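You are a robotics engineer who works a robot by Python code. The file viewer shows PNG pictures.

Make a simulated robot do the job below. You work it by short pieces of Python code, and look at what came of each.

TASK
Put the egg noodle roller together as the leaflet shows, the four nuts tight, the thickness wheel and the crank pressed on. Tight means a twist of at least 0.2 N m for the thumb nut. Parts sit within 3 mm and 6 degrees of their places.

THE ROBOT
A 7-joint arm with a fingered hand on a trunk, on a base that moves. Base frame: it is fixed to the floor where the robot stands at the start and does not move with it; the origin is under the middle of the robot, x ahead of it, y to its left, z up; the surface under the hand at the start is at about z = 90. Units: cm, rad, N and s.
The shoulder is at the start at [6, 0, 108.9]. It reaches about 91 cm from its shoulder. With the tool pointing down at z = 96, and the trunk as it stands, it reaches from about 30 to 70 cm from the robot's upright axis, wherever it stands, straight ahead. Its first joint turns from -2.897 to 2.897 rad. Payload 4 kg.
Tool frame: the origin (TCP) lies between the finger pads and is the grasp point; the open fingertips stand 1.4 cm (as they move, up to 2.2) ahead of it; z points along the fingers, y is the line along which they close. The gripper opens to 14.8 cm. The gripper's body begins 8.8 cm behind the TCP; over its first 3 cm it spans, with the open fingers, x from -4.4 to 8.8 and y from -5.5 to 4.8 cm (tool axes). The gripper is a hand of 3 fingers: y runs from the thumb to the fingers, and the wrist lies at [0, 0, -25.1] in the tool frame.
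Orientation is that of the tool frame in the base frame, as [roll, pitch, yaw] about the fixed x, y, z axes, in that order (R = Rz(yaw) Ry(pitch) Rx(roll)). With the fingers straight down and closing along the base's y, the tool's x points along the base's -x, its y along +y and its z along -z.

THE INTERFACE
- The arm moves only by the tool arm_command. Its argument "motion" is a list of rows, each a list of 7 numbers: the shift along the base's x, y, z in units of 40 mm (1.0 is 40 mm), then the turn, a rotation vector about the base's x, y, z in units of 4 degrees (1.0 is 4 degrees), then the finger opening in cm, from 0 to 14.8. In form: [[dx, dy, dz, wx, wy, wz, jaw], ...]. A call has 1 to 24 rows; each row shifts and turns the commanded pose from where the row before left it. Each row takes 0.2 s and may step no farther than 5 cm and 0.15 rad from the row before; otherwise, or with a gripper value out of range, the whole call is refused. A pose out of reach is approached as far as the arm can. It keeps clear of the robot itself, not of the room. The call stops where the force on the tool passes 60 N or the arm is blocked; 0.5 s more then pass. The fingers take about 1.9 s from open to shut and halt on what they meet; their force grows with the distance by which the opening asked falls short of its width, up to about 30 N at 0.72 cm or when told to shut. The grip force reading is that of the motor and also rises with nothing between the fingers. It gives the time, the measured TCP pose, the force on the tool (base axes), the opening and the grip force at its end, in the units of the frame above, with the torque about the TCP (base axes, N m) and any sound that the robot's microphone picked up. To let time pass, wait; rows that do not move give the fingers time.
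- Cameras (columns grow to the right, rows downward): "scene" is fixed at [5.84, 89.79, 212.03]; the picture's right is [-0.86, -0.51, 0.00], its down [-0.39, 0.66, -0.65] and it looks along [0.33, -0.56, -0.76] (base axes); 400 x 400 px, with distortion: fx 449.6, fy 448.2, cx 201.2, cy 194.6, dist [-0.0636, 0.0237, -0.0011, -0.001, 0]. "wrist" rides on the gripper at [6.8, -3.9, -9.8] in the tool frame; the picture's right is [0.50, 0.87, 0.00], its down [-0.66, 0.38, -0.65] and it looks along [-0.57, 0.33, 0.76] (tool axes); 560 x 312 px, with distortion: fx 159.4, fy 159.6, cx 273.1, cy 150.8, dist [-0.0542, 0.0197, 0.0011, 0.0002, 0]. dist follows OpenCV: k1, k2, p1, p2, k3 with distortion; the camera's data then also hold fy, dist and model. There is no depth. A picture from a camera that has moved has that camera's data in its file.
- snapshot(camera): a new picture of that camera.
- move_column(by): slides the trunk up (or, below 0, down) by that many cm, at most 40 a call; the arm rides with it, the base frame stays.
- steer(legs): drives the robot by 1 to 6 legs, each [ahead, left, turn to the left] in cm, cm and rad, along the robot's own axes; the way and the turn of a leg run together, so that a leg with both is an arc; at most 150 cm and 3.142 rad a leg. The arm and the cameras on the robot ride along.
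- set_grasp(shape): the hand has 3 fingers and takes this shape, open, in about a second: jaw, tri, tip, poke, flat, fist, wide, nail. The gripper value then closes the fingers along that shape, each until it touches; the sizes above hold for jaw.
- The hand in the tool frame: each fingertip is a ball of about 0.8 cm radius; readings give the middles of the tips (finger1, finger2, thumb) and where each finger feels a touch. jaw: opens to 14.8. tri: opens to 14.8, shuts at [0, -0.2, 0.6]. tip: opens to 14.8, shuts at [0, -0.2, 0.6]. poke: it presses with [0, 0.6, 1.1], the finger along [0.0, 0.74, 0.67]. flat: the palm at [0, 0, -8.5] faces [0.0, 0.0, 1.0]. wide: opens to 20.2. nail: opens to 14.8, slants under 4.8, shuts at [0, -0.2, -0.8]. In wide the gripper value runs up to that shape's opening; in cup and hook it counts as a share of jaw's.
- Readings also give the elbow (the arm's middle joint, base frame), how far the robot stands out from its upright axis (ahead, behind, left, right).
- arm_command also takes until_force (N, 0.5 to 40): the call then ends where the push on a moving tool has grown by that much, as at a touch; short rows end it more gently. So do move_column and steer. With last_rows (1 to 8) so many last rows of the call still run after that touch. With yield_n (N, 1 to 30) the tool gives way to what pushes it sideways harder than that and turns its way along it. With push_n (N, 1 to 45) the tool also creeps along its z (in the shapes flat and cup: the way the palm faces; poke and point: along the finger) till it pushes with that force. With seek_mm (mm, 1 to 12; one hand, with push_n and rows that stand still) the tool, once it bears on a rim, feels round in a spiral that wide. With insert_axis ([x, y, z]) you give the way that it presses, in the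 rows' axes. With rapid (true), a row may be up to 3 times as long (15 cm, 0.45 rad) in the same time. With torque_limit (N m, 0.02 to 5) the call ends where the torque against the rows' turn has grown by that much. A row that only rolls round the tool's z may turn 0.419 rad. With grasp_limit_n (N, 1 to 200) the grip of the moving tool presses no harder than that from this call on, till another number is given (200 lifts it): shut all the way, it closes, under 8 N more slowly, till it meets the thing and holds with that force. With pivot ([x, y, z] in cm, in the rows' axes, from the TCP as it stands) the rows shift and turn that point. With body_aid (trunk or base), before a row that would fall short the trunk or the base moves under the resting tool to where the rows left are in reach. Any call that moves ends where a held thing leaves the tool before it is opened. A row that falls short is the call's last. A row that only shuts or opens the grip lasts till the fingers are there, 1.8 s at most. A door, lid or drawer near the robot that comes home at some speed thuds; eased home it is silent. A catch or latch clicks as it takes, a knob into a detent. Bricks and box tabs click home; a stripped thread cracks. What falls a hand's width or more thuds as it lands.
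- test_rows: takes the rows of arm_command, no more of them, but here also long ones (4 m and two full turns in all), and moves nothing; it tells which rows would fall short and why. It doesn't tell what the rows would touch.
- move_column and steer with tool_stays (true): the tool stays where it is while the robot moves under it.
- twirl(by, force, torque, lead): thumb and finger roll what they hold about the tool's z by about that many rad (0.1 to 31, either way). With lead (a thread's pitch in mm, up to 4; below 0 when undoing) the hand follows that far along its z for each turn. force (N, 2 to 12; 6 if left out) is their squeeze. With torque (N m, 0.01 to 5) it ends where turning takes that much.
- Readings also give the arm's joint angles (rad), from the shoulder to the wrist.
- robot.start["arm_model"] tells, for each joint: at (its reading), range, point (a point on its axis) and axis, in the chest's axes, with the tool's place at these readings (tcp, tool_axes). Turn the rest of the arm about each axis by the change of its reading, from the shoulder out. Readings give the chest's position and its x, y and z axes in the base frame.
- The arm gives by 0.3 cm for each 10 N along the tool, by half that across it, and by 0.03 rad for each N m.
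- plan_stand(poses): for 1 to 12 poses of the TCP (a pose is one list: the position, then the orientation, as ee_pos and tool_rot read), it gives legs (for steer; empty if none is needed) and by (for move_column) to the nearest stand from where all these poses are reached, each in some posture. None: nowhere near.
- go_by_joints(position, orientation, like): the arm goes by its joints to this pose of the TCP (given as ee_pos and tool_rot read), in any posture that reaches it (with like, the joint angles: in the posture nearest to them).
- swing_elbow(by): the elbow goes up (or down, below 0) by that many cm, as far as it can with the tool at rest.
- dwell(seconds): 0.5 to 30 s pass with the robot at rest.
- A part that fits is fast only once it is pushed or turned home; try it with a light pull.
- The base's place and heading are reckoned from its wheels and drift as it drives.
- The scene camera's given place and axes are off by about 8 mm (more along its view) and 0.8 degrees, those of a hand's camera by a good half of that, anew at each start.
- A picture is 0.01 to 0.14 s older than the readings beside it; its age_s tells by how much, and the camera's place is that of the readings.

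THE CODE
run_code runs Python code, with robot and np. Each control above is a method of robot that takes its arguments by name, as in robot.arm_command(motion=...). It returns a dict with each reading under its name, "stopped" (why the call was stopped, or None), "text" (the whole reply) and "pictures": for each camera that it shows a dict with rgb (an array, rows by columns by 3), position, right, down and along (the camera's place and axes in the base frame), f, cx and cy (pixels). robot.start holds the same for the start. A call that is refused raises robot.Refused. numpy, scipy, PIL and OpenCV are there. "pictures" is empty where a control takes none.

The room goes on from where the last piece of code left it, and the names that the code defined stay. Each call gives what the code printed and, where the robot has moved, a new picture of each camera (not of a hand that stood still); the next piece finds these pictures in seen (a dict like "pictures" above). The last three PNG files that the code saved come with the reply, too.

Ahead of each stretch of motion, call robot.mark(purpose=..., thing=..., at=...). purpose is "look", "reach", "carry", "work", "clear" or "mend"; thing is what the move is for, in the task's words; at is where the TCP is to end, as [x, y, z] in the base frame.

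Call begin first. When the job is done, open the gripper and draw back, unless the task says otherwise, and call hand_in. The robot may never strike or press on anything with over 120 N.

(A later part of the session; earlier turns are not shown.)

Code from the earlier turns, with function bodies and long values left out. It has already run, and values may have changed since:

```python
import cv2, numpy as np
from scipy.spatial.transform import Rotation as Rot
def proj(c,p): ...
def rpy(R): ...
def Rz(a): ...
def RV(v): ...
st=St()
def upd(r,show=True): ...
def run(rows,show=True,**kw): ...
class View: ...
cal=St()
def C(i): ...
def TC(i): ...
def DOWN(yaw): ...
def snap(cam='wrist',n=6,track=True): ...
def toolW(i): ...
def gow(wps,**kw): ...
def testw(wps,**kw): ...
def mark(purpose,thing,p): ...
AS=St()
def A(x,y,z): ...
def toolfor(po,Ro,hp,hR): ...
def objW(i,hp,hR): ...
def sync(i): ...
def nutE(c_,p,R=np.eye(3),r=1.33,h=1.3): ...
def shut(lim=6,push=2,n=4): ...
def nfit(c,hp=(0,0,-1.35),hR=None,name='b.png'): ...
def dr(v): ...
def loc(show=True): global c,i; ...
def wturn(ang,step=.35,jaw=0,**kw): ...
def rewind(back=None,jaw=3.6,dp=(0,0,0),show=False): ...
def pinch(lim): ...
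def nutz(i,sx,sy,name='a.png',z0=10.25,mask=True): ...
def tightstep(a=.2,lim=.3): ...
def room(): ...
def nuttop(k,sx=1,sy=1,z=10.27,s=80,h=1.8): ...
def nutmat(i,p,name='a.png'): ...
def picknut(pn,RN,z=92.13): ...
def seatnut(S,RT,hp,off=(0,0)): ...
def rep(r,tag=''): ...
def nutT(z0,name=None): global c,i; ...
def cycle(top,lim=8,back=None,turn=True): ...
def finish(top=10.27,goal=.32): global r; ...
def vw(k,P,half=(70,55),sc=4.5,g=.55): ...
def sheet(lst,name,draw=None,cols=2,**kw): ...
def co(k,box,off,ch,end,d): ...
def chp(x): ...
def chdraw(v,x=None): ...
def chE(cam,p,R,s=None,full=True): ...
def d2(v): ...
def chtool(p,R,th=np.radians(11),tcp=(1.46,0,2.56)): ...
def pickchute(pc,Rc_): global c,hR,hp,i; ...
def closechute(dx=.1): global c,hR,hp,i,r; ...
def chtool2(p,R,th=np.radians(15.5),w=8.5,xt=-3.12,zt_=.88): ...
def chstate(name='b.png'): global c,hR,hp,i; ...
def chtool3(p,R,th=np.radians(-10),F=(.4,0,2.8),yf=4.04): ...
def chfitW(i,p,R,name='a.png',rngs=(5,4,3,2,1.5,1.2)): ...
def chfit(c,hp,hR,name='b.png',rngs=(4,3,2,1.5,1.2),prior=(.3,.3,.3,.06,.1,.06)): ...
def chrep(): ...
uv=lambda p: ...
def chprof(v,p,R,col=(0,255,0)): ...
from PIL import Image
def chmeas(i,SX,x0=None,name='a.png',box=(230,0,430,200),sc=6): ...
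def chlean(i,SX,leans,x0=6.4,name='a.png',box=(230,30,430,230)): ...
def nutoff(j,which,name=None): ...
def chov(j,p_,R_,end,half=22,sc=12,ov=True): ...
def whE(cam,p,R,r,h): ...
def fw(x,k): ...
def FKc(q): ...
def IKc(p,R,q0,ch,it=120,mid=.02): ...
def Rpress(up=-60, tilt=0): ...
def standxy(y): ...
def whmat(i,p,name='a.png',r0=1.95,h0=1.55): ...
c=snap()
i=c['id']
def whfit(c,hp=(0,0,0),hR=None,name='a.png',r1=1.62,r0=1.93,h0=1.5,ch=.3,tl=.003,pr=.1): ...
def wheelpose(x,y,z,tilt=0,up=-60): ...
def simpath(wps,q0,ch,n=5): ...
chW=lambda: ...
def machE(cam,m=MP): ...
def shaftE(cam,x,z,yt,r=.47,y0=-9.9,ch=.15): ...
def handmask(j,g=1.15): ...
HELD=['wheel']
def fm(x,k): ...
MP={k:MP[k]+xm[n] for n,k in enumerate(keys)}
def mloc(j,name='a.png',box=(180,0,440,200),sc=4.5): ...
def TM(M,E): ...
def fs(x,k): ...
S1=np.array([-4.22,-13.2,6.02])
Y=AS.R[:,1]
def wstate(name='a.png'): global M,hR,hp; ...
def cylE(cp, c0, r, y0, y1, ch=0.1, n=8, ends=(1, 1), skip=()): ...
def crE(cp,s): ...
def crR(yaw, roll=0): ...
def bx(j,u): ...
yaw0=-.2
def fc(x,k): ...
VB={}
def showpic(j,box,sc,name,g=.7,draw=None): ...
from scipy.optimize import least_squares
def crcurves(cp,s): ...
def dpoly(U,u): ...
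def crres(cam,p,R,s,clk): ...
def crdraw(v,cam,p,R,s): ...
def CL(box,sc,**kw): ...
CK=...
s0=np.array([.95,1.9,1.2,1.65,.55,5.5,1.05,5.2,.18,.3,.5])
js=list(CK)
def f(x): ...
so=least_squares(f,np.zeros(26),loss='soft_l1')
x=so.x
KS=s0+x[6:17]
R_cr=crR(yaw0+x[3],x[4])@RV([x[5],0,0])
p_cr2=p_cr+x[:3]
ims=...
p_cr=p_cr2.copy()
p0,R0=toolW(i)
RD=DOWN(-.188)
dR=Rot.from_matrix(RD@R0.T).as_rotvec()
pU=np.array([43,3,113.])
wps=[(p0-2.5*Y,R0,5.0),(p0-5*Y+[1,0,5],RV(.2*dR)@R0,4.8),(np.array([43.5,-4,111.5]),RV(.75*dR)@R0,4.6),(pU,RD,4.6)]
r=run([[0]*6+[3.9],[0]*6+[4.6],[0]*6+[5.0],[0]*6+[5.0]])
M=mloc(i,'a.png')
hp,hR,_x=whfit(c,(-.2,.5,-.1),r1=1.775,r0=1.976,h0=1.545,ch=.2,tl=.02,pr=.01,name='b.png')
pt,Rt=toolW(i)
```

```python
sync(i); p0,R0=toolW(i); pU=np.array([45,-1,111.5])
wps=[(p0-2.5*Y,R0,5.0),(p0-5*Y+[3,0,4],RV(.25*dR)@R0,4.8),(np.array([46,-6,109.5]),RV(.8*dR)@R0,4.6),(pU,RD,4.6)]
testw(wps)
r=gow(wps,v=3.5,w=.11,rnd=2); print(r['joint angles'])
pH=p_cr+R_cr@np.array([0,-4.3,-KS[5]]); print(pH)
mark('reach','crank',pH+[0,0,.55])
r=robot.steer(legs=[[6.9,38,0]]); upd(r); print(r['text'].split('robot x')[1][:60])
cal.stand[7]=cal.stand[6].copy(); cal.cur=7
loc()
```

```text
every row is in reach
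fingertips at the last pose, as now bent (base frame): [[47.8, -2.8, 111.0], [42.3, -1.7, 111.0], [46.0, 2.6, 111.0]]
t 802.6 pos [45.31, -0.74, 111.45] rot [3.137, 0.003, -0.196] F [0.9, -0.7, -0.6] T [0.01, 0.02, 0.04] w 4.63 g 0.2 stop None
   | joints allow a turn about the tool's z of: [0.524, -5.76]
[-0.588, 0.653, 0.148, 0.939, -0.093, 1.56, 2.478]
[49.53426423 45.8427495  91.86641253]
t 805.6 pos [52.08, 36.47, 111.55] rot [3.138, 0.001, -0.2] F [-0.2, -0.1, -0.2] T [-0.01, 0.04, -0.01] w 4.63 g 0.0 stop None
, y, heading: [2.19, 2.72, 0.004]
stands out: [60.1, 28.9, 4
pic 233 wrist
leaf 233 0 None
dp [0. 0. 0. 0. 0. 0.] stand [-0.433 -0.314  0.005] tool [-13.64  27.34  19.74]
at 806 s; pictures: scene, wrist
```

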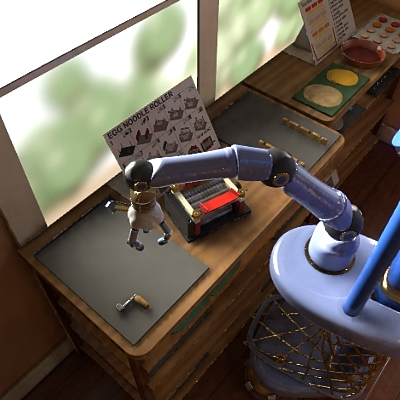

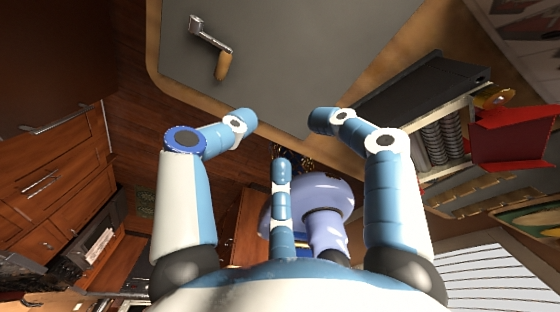

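```python
v=crdraw(View(C(i),(175,5,255,90),8,.6),C(i),p_cr,R_cr,KS); im1=v.im
sync(i)
def crtool(p,R,yc=-4.3):
    Rt=DOWN(np.arctan2(R[1,1],R[0,1])); return p+R@np.array([0,yc,-KS[5]])-Rt@np.array([0,-.62,.47]),Rt
pG,RG=crtool(p_cr,R_cr); print(pG)
wps=[(pG+[.3,-1.2,8],RG,4.5),(pG+[0,0,3.8],RG,4.5)]
testw(wps)
r=gow(wps,v=3.5,rnd=2); print(r['joint angles'])
loc()
showpic(i,(200,20,370,190),6.5,'a.png',draw=lambda v:crdraw(v,C(i),p_cr,R_cr,KS))
showpic(i,(200,20,370,190),6.5,'b.png'); Image.fromarray(im1).save('c.png')
```

```text
[49.41832344 45.23368651 92.33641253]
every row is in reach
fingertips at the last pose, as now bent (base frame): [[52.5, 43.5, 95.6], [47.2, 44.5, 95.6], [50.7, 48.6, 95.6]]
t 807.5 pos [50.22, 45.5, 96.18] rot [3.139, -0.002, -0.191] F [0.2, -0.3, -0.3] T [0.02, 0.0, -0.01] w 4.6 g 0.1 stop None
   | joints allow a turn about the tool's z of: [0.524, -5.934]
[-0.74, 0.887, 0.126, 0.99, -0.106, 1.272, 2.615]
pic 234 wrist
leaf 234 0 None
dp [0. 0. 0. 0. 0. 0.] stand [-0.433 -0.314  0.005] tool [-19.35  34.41   4.41]
at 807 s; pictures: scene, wrist, a.png, b.png, c.png
```

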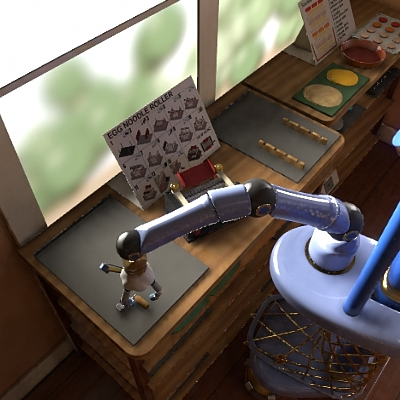

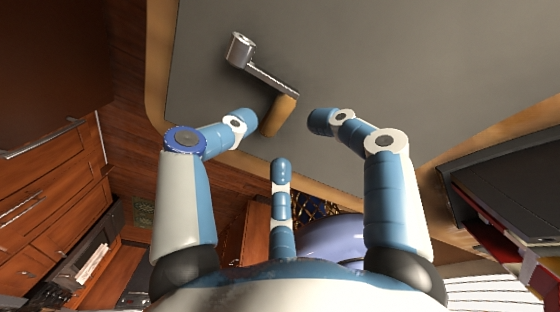

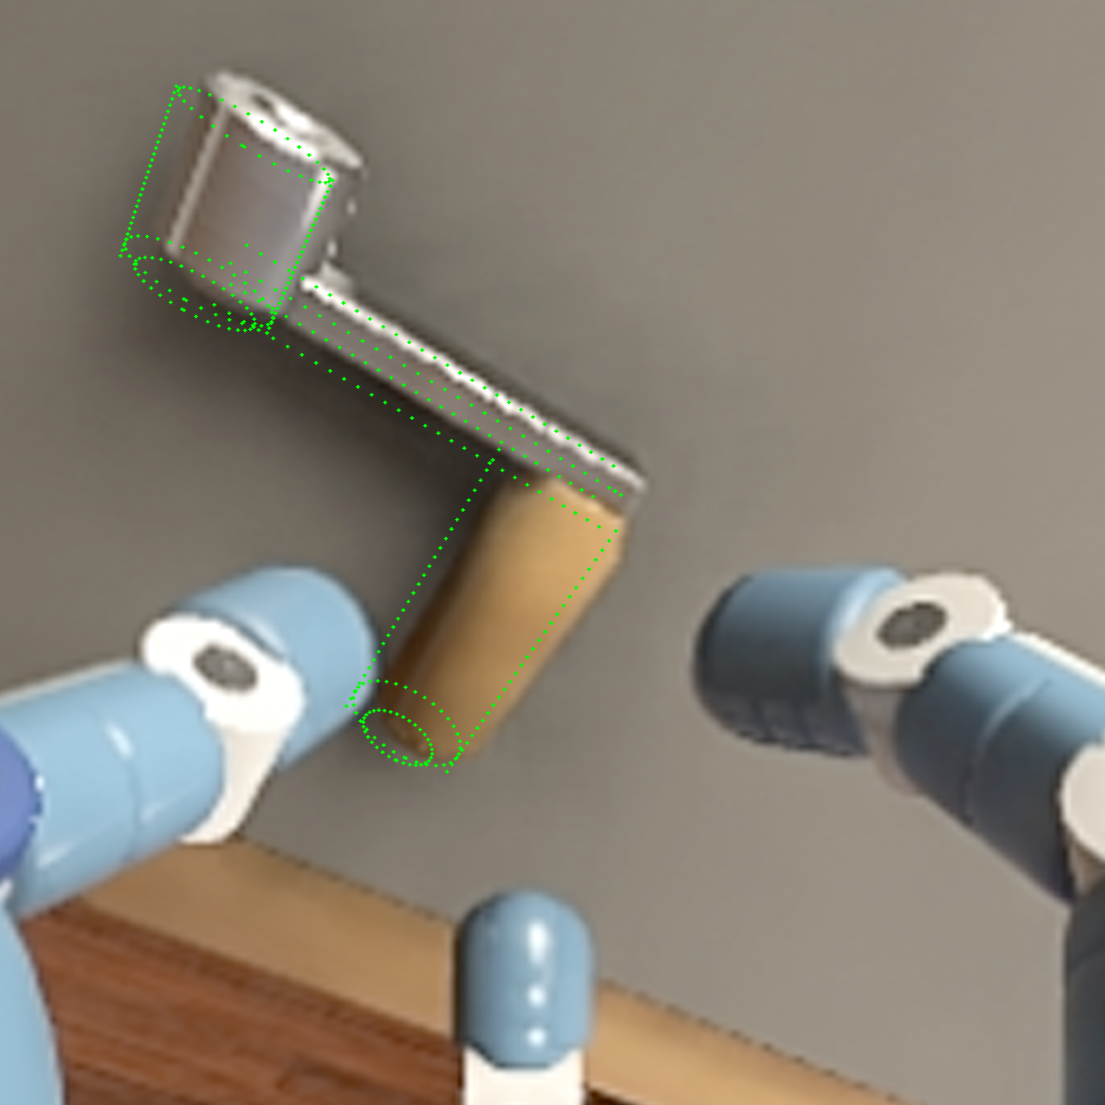

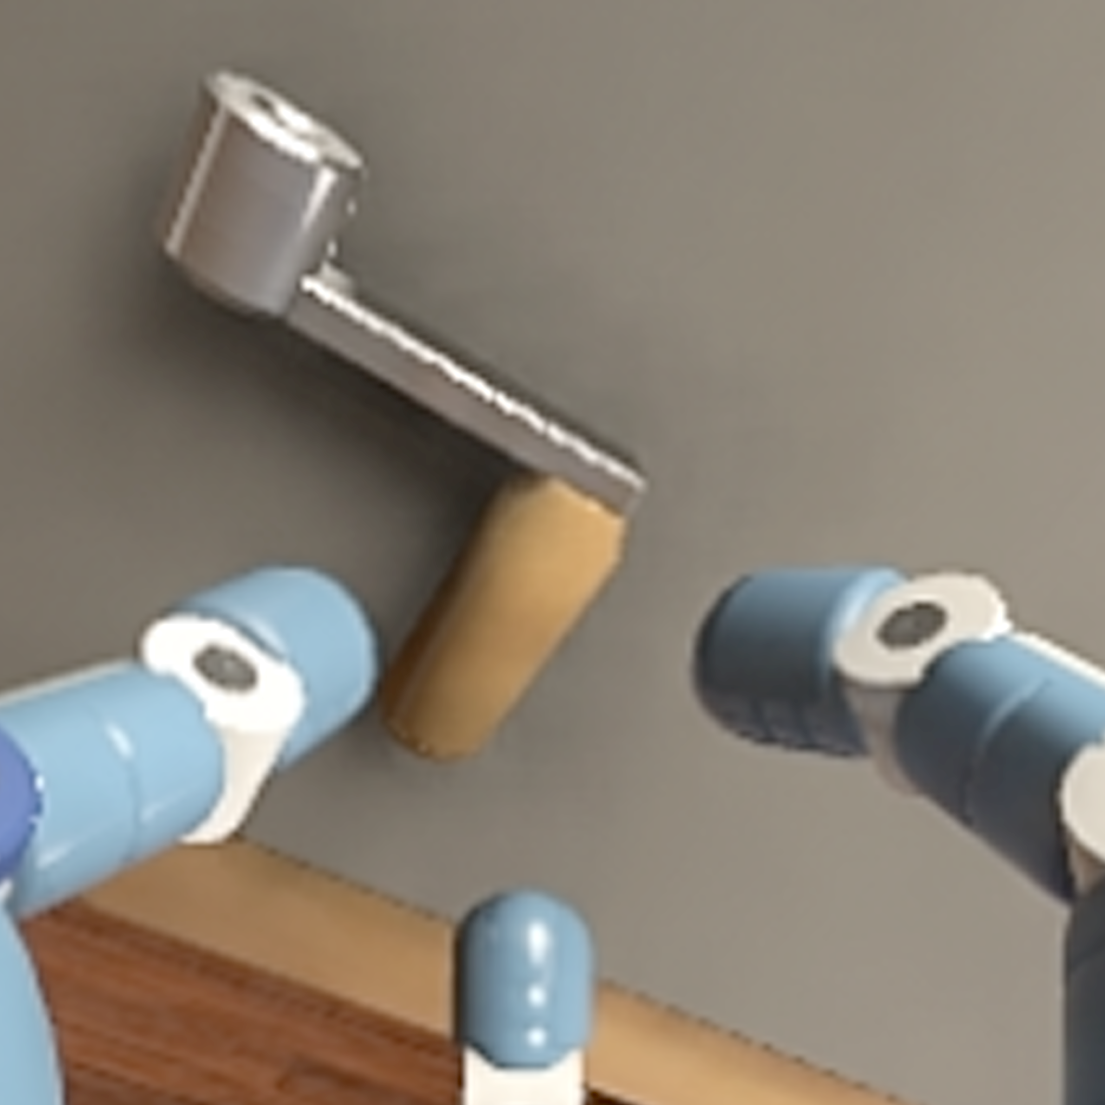

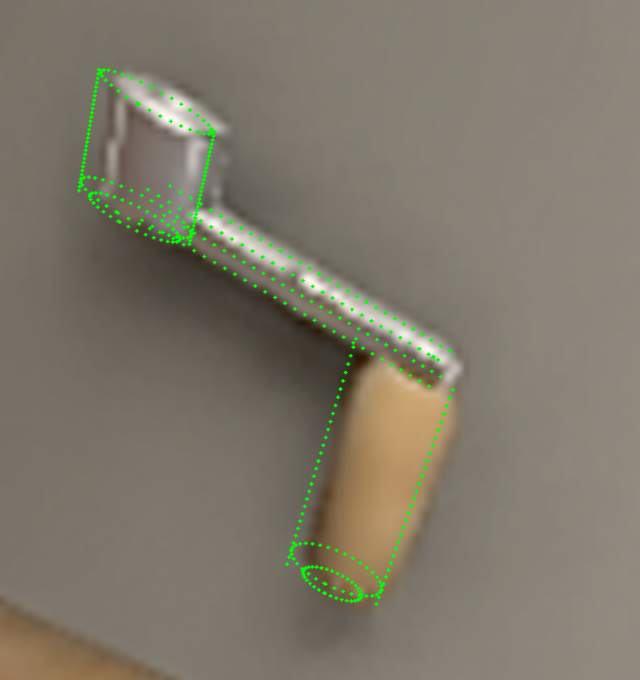

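```python
CK[234]=CL((200,20),6.5,hm=[(208,85),(225,70),(290,100),(340,135),(362,163),(325,167),(280,145),(235,113)],hs=[(200,100),(165,235),(358,190),(335,255)],hc=[(172,257),(215,295),(270,316)],ai=[(312,284),(470,379),(640,484)],ao=[(288,318),(420,402),(620,515)],ds=[(492,510),(390,685),(622,562),(480,745)],dc=[(388,725),(420,752),(455,758)],P1=[(645,486)])
js=list(CK)
def f(x):
    R_=crR(yaw0+x[3],x[4])@RV([x[5],0,0]); p_=p_cr+x[:3]
    return np.concatenate([crres(C(j),p_+x[17+3*k:20+3*k],(Rz(x[29]) if j==234 else np.eye(3))@R_,KS0+x[6:17],CK[j])/.5 for k,j in enumerate(js)]+[x[17:26]/.07,x[26:29]/[.6,.6,.06],x[29:]/.01,x[4:6]/.02,x[6:17]/.5])
KS0=KS.copy()
so=least_squares(f,np.r_[np.zeros(26),.1,-.4,0,0],loss='soft_l1'); x=so.x; KS=KS0+x[6:17]; R_cr7=Rz(x[29])@crR(yaw0+x[3],x[4])@RV([x[5],0,0]); p_cr7=p_cr+x[:3]+x[26:29]
print(KS.round(2),p_cr7.round(2),yaw0+x[3]+x[29],x[4:6].round(3),x[17:].round(2),np.median(np.abs(so.fun))*.5)
showpic(i,(200,20,370,190),6.5,'a.png',draw=lambda v:crdraw(v,C(i),p_cr7,R_cr7,KS))
```

```text
[0.98 1.99 1.29 1.82 0.54 5.38 1.   4.94 0.18 0.34 0.53] [54.99 49.99 91.87] -0.18816499241901308 [-0.004 -0.   ] [-0.   -0.07 -0.03 -0.03  0.05  0.01  0.03  0.01 -0.    0.23 -0.33  0.01 -0.  ] 0.22051936853934928
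at 807 s; pictures: a.png
```

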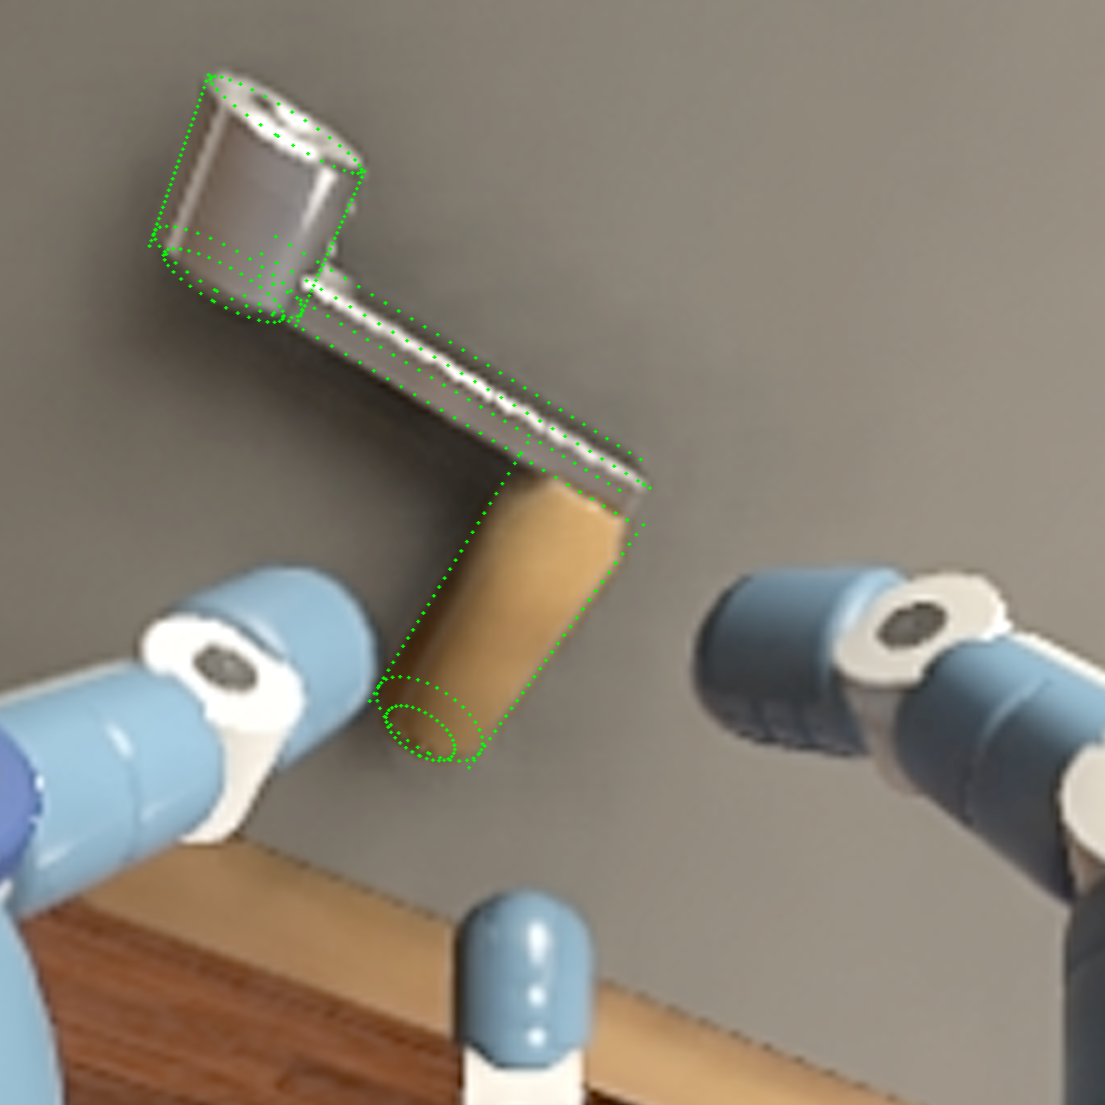

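```python
sync(i)
pG,RG=crtool(p_cr7,R_cr7,-4.43); pG[2]=92.43
r=gow([(pG+[0,0,1.6],RG,4.5),(pG,RG,4.3)],v=1.2,until_force=3.2)
print(r['fingertips'])
if r['stopped'] is None and 'touch' not in r['text']:
    r=pinch(6); upd(r); print(r['fingertips'])
c=snap(); i=c['id']
pt,Rt=toolW(i); hp,hR=Rt.T@(p_cr7-pt),Rt.T@R_cr7; print(hp.round(2))
v=View(TC(c),(190,20,350,180),7,.6); crdraw(v,TC(c),hp,hR,KS).save('a.png'); View(TC(c),(190,20,350,180),7,.6).save('b.png')
```

```text
t 809.4 pos [49.85, 45.41, 92.43] rot [-3.137, 0.004, -0.192] F [-0.8, -0.3, 0.6] T [0.0, 0.01, -0.04] w 4.39 g 0.1 stop None
   | joints allow a turn about the tool's z of: [0.698, -6.109]
[[2.6, 1.55, 0.58], [-2.61, 1.51, 0.64], [-0.08, -3.03, 0.62]]
t 810.9 pos [49.84, 45.41, 92.46] rot [-3.137, 0.004, -0.192] F [-0.7, -1.0, 0.3] T [0.0, 0.0, -0.02] w 2.46 g 5.8 stop None
   | mean force: [0.15, 0.13, 0.14]
   | touch: [[1.4, 0.43, 0.57], [-1.76, 0.59, 0.6], [-0.02, -1.47, 0.68]]
   | joints allow a turn about the tool's z of: [0.698, -6.109]
[[1.4, 0.97, 0.52], [-1.69, 1.27, 0.53], [-0.01, -2.06, 0.61]]
pic 235 wrist
[ 4.71 -5.87  0.52]
at 811 s; pictures: scene, wrist, a.png, b.png
```

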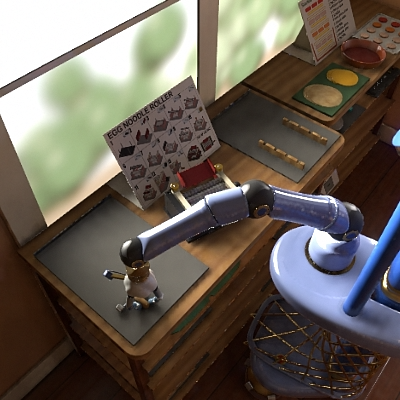

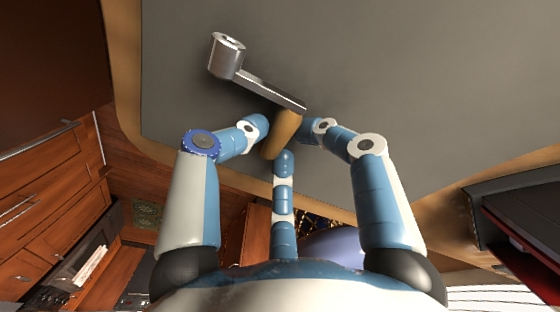

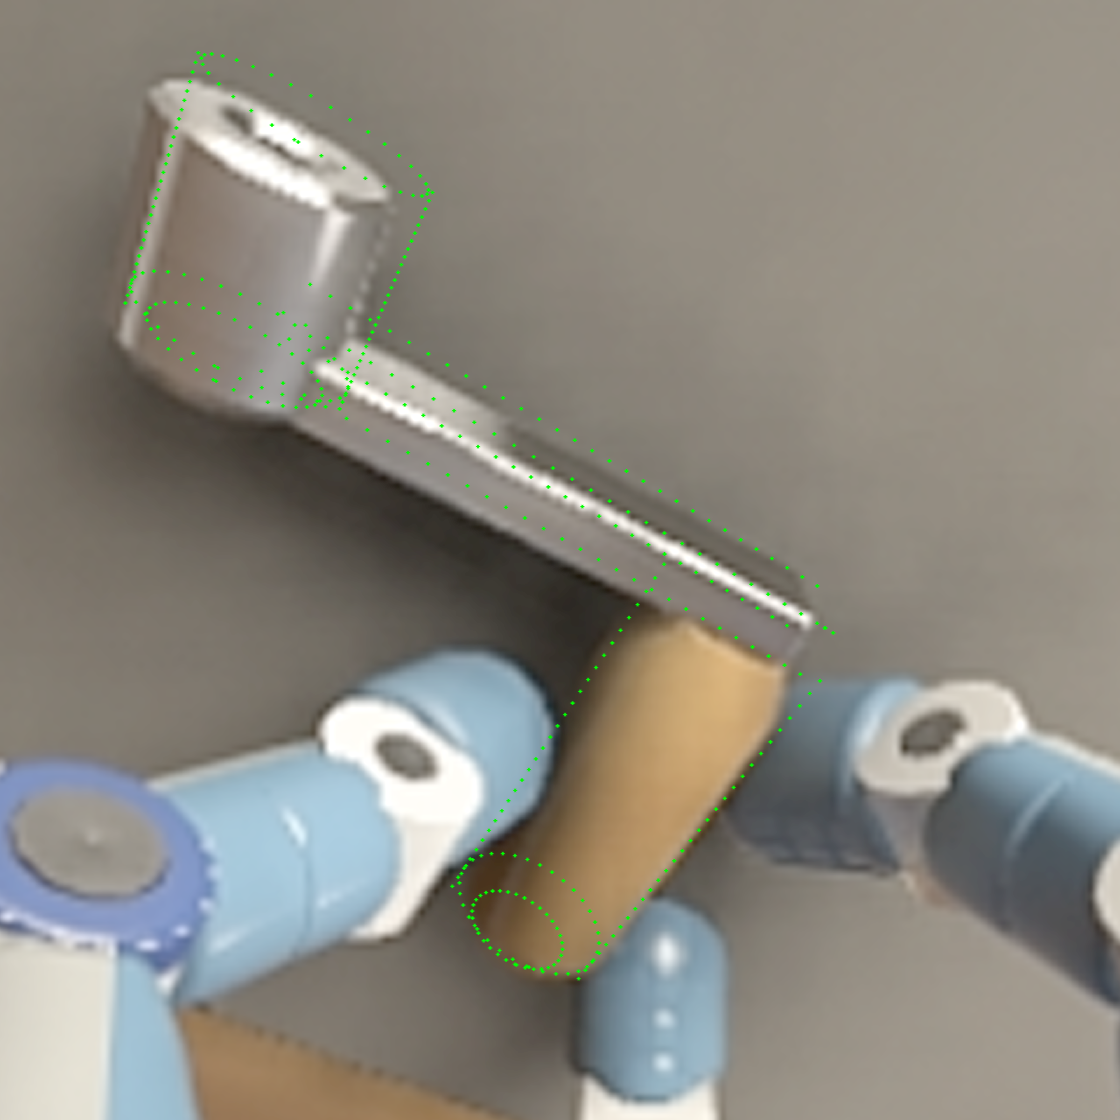

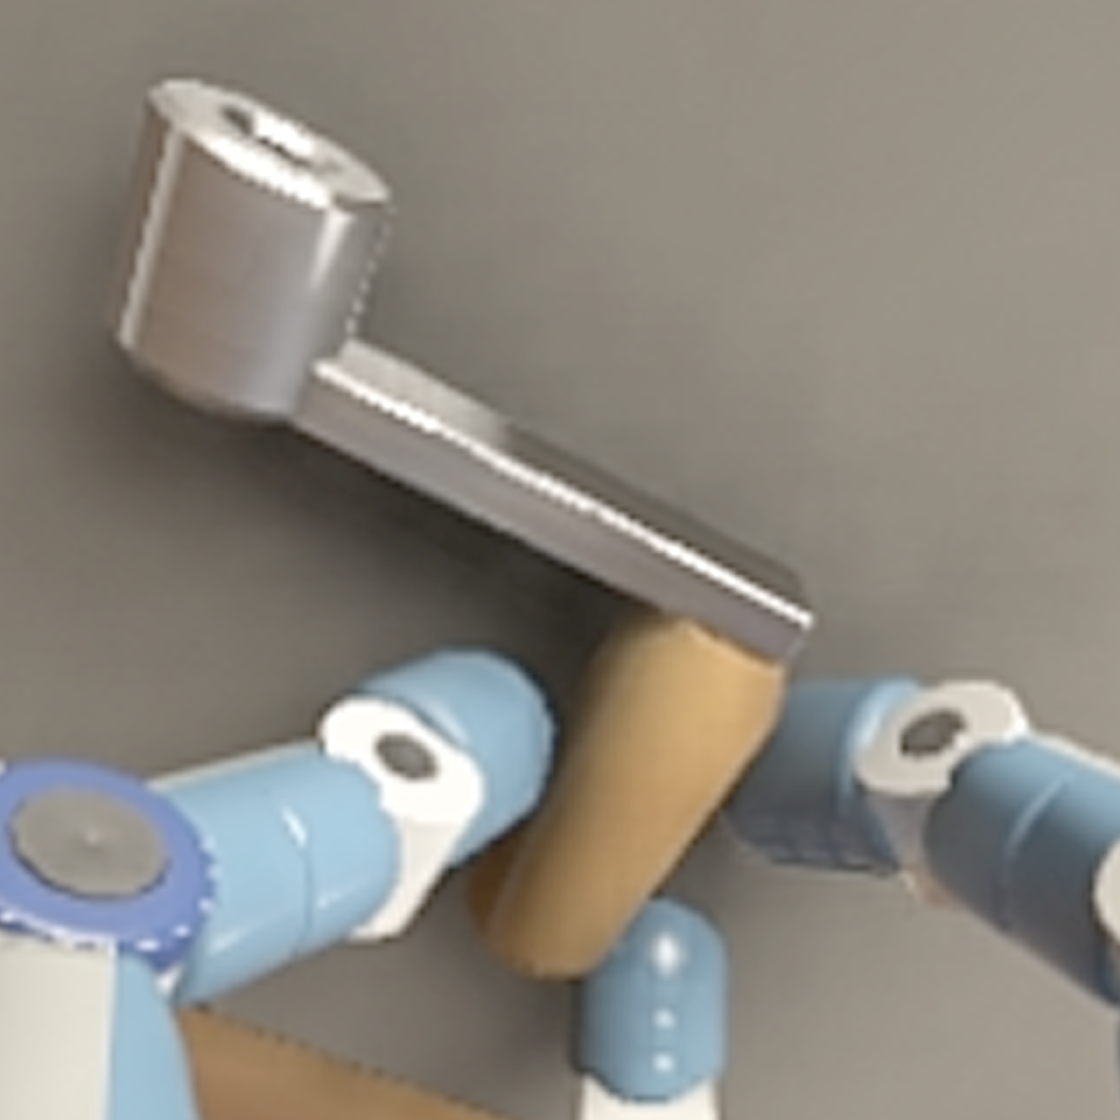

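```python
iC0=i
ck=CL((190,20),7,hm=[(150,95),(175,79),(260,102),(340,145),(388,185),(340,208),(250,175),(180,128)],hs=[(143,120),(113,300),(388,225),(352,335)],hc=[(125,348),(190,398),(270,415)],ai=[(325,370),(560,492),(805,620)],ao=[(300,425),(540,552),(775,662)],abi=[(360,340),(600,465),(795,575)],ds=[(592,675),(475,870),(785,715),(605,955)],P1=[(813,622)])
def crfit(cam,ck,hp,hR,prior=(.5,.5,.3,.1,.1,.1)):
    f=lambda x:np.r_[crres(cam,hp+x[:3],RV(x[3:])@hR,KS,ck)/.4,x/np.array(prior)]
    so=least_squares(f,np.zeros(6),loss='soft_l1'); x=so.x; print('fit',x.round(3),'sd',np.sqrt(np.diag(np.linalg.inv(so.jac.T@so.jac))).round(3),'med',round(np.median(np.abs(so.fun))*.4,2))
    return hp+x[:3],RV(x[3:])@hR
hp,hR=crfit(TC(c),ck,hp,hR,(.5,.5,.08,.01,.01,.1)); print(hp.round(2),hR.round(3))
r=pinch(9); upd(r); print(r['fingertips'])
c=snap(); i=c['id']
v=View(TC(c),(190,20,350,180),7,.6); crdraw(v,TC(c),hp,hR,KS).save('a.png')
```

```text
fit [-0.271 -0.25  -0.088 -0.017  0.054 -0.056] sd [0.018 0.016 0.059 0.013 0.012 0.004] med 0.3
[ 4.44 -6.12  0.43] [[-0.057  0.997 -0.053]
 [-0.023 -0.055 -0.998]
 [-0.998 -0.056  0.026]]
t 811.6 pos [49.84, 45.41, 92.47] rot [-3.137, 0.004, -0.192] F [0.0, 1.6, -0.2] T [0.05, -0.02, 0.03] w 2.43 g 9.3 stop None
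   | mean force: [-0.27, 0.05, 0.06]
   | touch: [[1.33, 0.38, 0.6], [-1.45, 0.51, 0.56], [0.05, -1.6, 0.65]]
   | joints allow a turn about the tool's z of: [0.698, -6.109]
[[1.34, 1.0, 0.36], [-1.48, 1.0, 0.46], [-0.01, -2.06, 0.61]]
pic 236 wrist
at 812 s; pictures: scene, wrist, a.png
```

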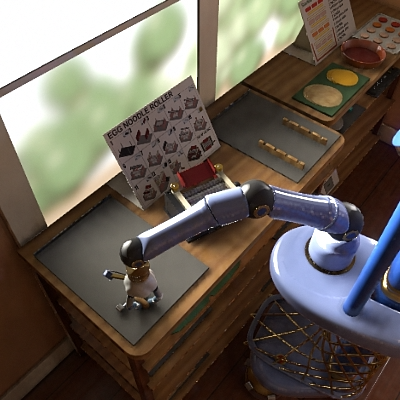

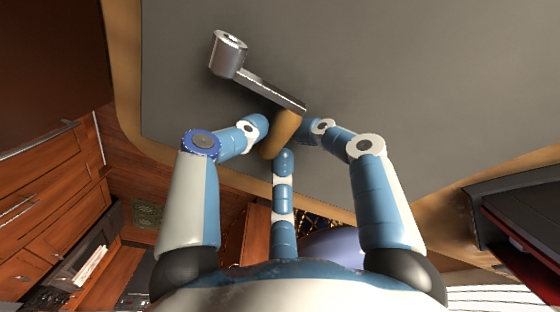

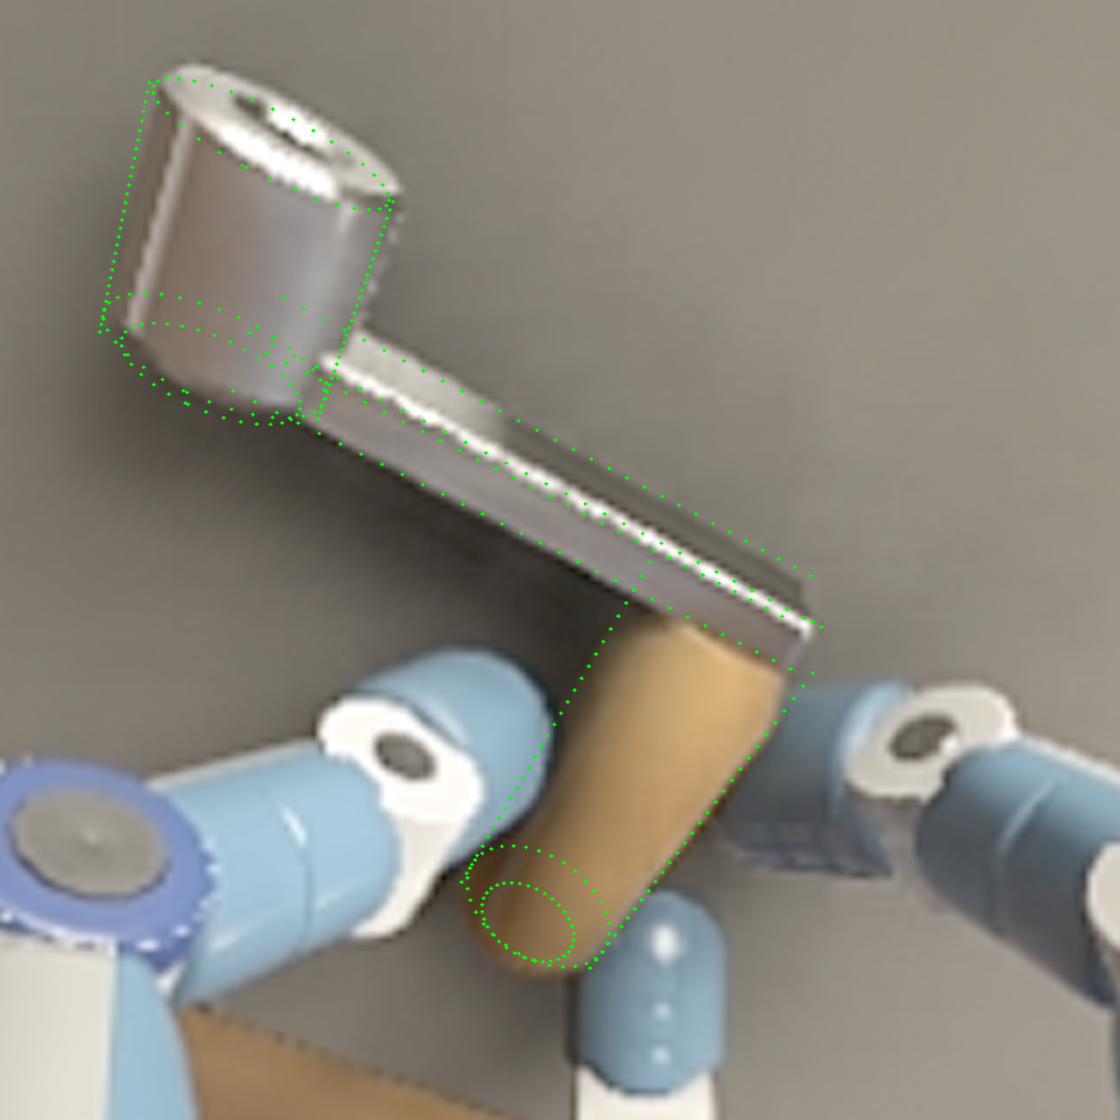

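```python
iC1=i
ck1=CL((190,20),7,hm=[(162,80),(190,64),(275,90),(355,138),(402,185),(350,203),(260,165),(190,115)],hs=[(153,105),(120,290),(398,222),(362,325)],hc=[(132,335),(200,390),(280,408)],ai=[(333,363),(570,492),(805,628)],ao=[(308,420),(540,553),(778,672)],abi=[(368,335),(605,465),(797,583)],ds=[(590,678),(472,872),(785,722),(603,957)],P1=[(814,631)])
def crfit(cam,ck,hp,hR,prior=(.5,.5,.3,.1,.1,.1),s=None):
    s=KS if s is None else s
    def f(x):
        e=crres(cam,hp+x[:3],RV(x[3:])@hR,s,ck)/.4; return np.r_[np.sign(e)*np.sqrt(2*(np.sqrt(1+e*e)-1)),x/np.array(prior)]
    so=least_squares(f,np.zeros(6)); x=so.x; print('fit',x.round(3),'sd',np.sqrt(np.diag(np.linalg.inv(so.jac.T@so.jac))).round(3),'med',round(np.median(np.abs(so.fun))*.4,2))
    return hp+x[:3],RV(x[3:])@hR
pt,Rt=toolW(i); hp0,hR0=Rt.T@(p_cr7-pt),Rt.T@R_cr7
hpF,hRF=crfit(TC(c),ck1,hp0,hR0,(.5,.5,.05,.003,.003,.1)); print(hpF.round(2),hRF.round(3))
hpU,hRU=crfit(TC(c),ck1,hpF,hRF,(.5,.5,.5,.2,.2,.2)); print(hpU.round(2))
v=View(TC(c),(190,20,350,180),7,.6); crdraw(v,TC(c),hpF,hRF,KS).save('b.png')
hp,hR=hpF,hRF
RCk=np.c_[AS.R[:,2],AS.R[:,1],-AS.R[:,0]]
sync(i); p0,R0=toolW(i)
pI,RI=toolfor(A(*(S1+[0,-1.6,0])),RCk,hp,hR); print(pI,rpy(RI))
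dR=Rot.from_matrix(RI@R0.T).as_rotvec()
wps=[(p0+[0,-.3,4],R0),(np.array([45,27,109.5]),RV(.25*dR)@R0),(np.array([41.5,-6,109.5]),RV(.9*dR)@R0),(pI-1.5*Y+[0,0,5],RI),(pI-1.0*Y+[0,0,.3],RI),(pI,RI)]
testw(wps)
```

```text
fit [-0.156 -0.154 -0.094 -0.002  0.002 -0.022] sd [0.015 0.013 0.032 0.003 0.003 0.003] med 0.42
[ 4.55 -6.04  0.43] [[-0.004  1.    -0.021]
 [-0.009 -0.021 -1.   ]
 [-1.    -0.004  0.009]]
fit [-0.011 -0.044  0.021 -0.062  0.085 -0.02 ] sd [0.016 0.016 0.057 0.014 0.01  0.004] med 0.29
[ 4.54 -6.08  0.46]
[ 42.70977654 -12.31411555  98.13369449] [-3.13249661  0.00374154  1.05622798]
every row is in reach
fingertips at the last pose, as now bent (base frame): [[44.7, -11.3, 97.8], [43.3, -13.8, 97.7], [41.3, -10.9, 97.7]]
at 812 s; pictures: scene, wrist, b.png
```

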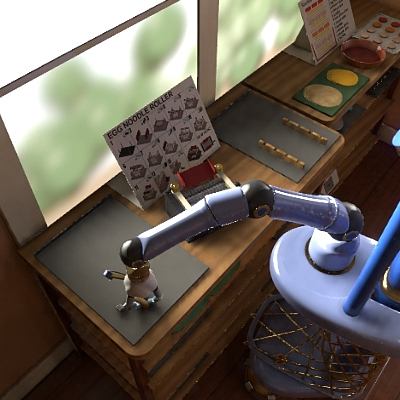

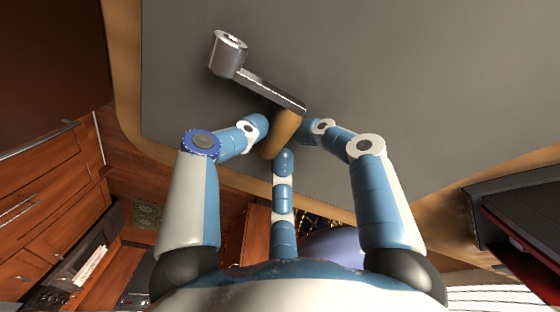

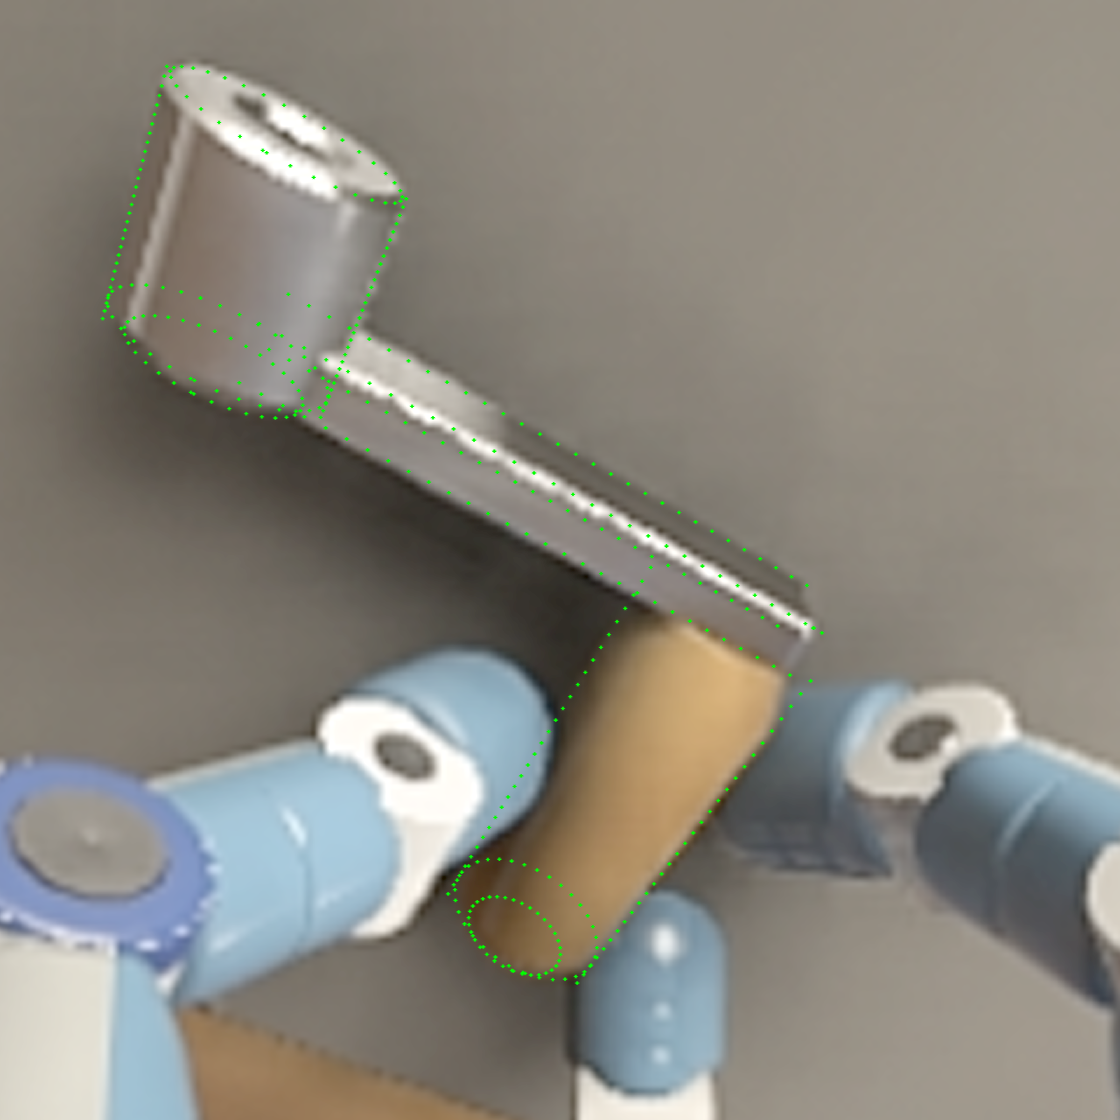

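```python
cal.stand[7][:2]+=[-.23,.33]
sync(i); p0,R0=toolW(i); HELD[0]='crank'
wps=[(p0+[0,-.3,4],R0),(np.array([45,27,109.5]),RV(.25*dR)@R0),(np.array([41.5,-6,109.5]),RV(.9*dR)@R0),(pI-1.5*Y+[0,0,5],RI),(pI-0.8*Y+[0,0,.3],RI),(pI,RI)]
mark('carry','crank',pI+2.7*Y)
r=gow(wps,v=3.3,w=.1,rnd=2.0); print(r['joint angles'],r['fingertips'])
loc()
v=View(C(i),(150,0,400,190),4.6,.6); crdraw(v,C(i),*objW(i,hp,hR),KS); v.dots(shaftE(C(i),S1[0],S1[2],S1[1],r=.43)); v.dots(machE(C(i),MP)); v.save('a.png')
```

```text
t 817.5 pos [43.15, -12.51, 98.27] rot [-3.132, 0.006, 1.046] F [-0.6, 0.0, 0.5] T [0.0, 0.0, 0.01] w 2.3 g 6.4 stop None
   | touch: [[0.96, 0.35, 0.56], [-0.94, 0.41, 0.31], [0.0, -1.42, 0.74]]
   | joints allow a turn about the tool's z of: [3.84, -3.142]
[0.209, 0.223, -0.215, 2.035, 0.052, 0.901, 0.073] [[1.03, 0.99, 0.3], [-0.97, 1.08, 0.22], [0.01, -2.14, 0.73]]
pic 237 wrist
leaf 237 17 [-0.04  0.24]
dp [-0.001  0.025 -0.029 -0.     0.     0.   ] stand [-0.345 -0.255  0.004] tool [  2.   -19.84   6.42]
at 817 s; pictures: scene, wrist, a.png
```

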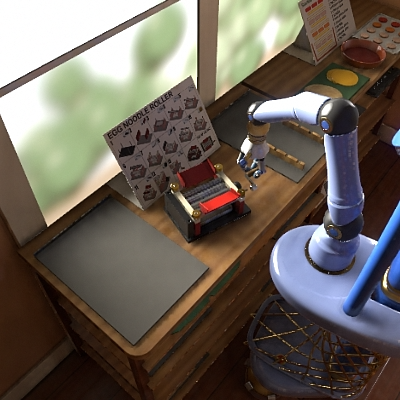

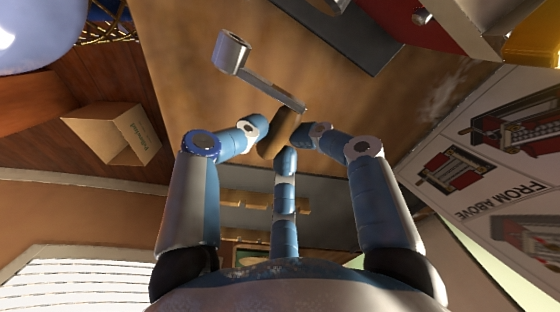

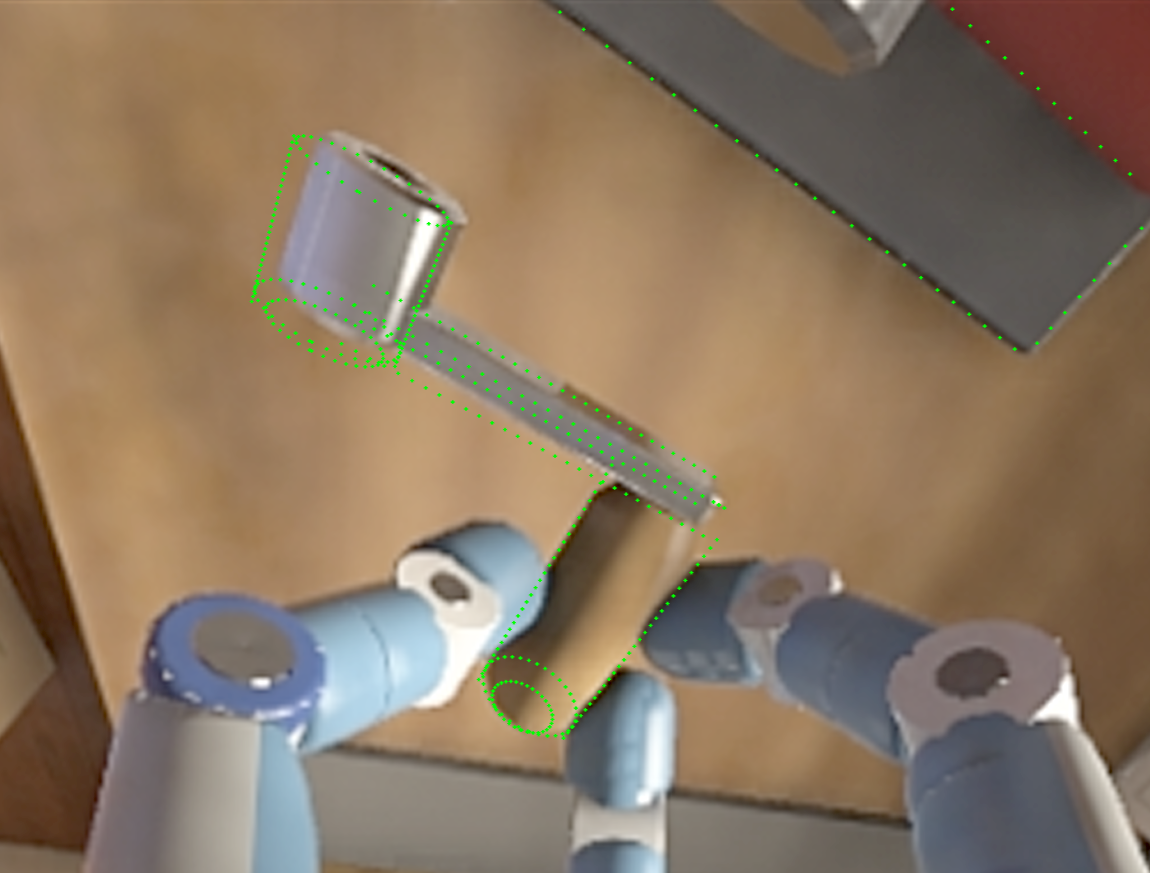

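```python
loc()
print(c['tips'])
View(TC(c),(200,20,320,170),8,.7).save('a.png')
Image.fromarray(c['rgb']).resize((1400,780),Image.LANCZOS).save('b.png')
s_=snap('scene'); Image.fromarray(s_['rgb'][140:220,205:285]).resize((960,960),Image.LANCZOS).save('c.png')
```

```text
pic 238 wrist
leaf 238 17 [0.08 0.05]
dp [ 0.001  0.023 -0.025 -0.     0.     0.   ] stand [-0.348 -0.262  0.005] tool [  2.01 -19.85   6.41]
[[1.03, 0.99, 0.3], [-0.97, 1.08, 0.22], [0.01, -2.14, 0.73]]
pic 239 scene
at 817 s; pictures: a.png, b.png, c.png
```

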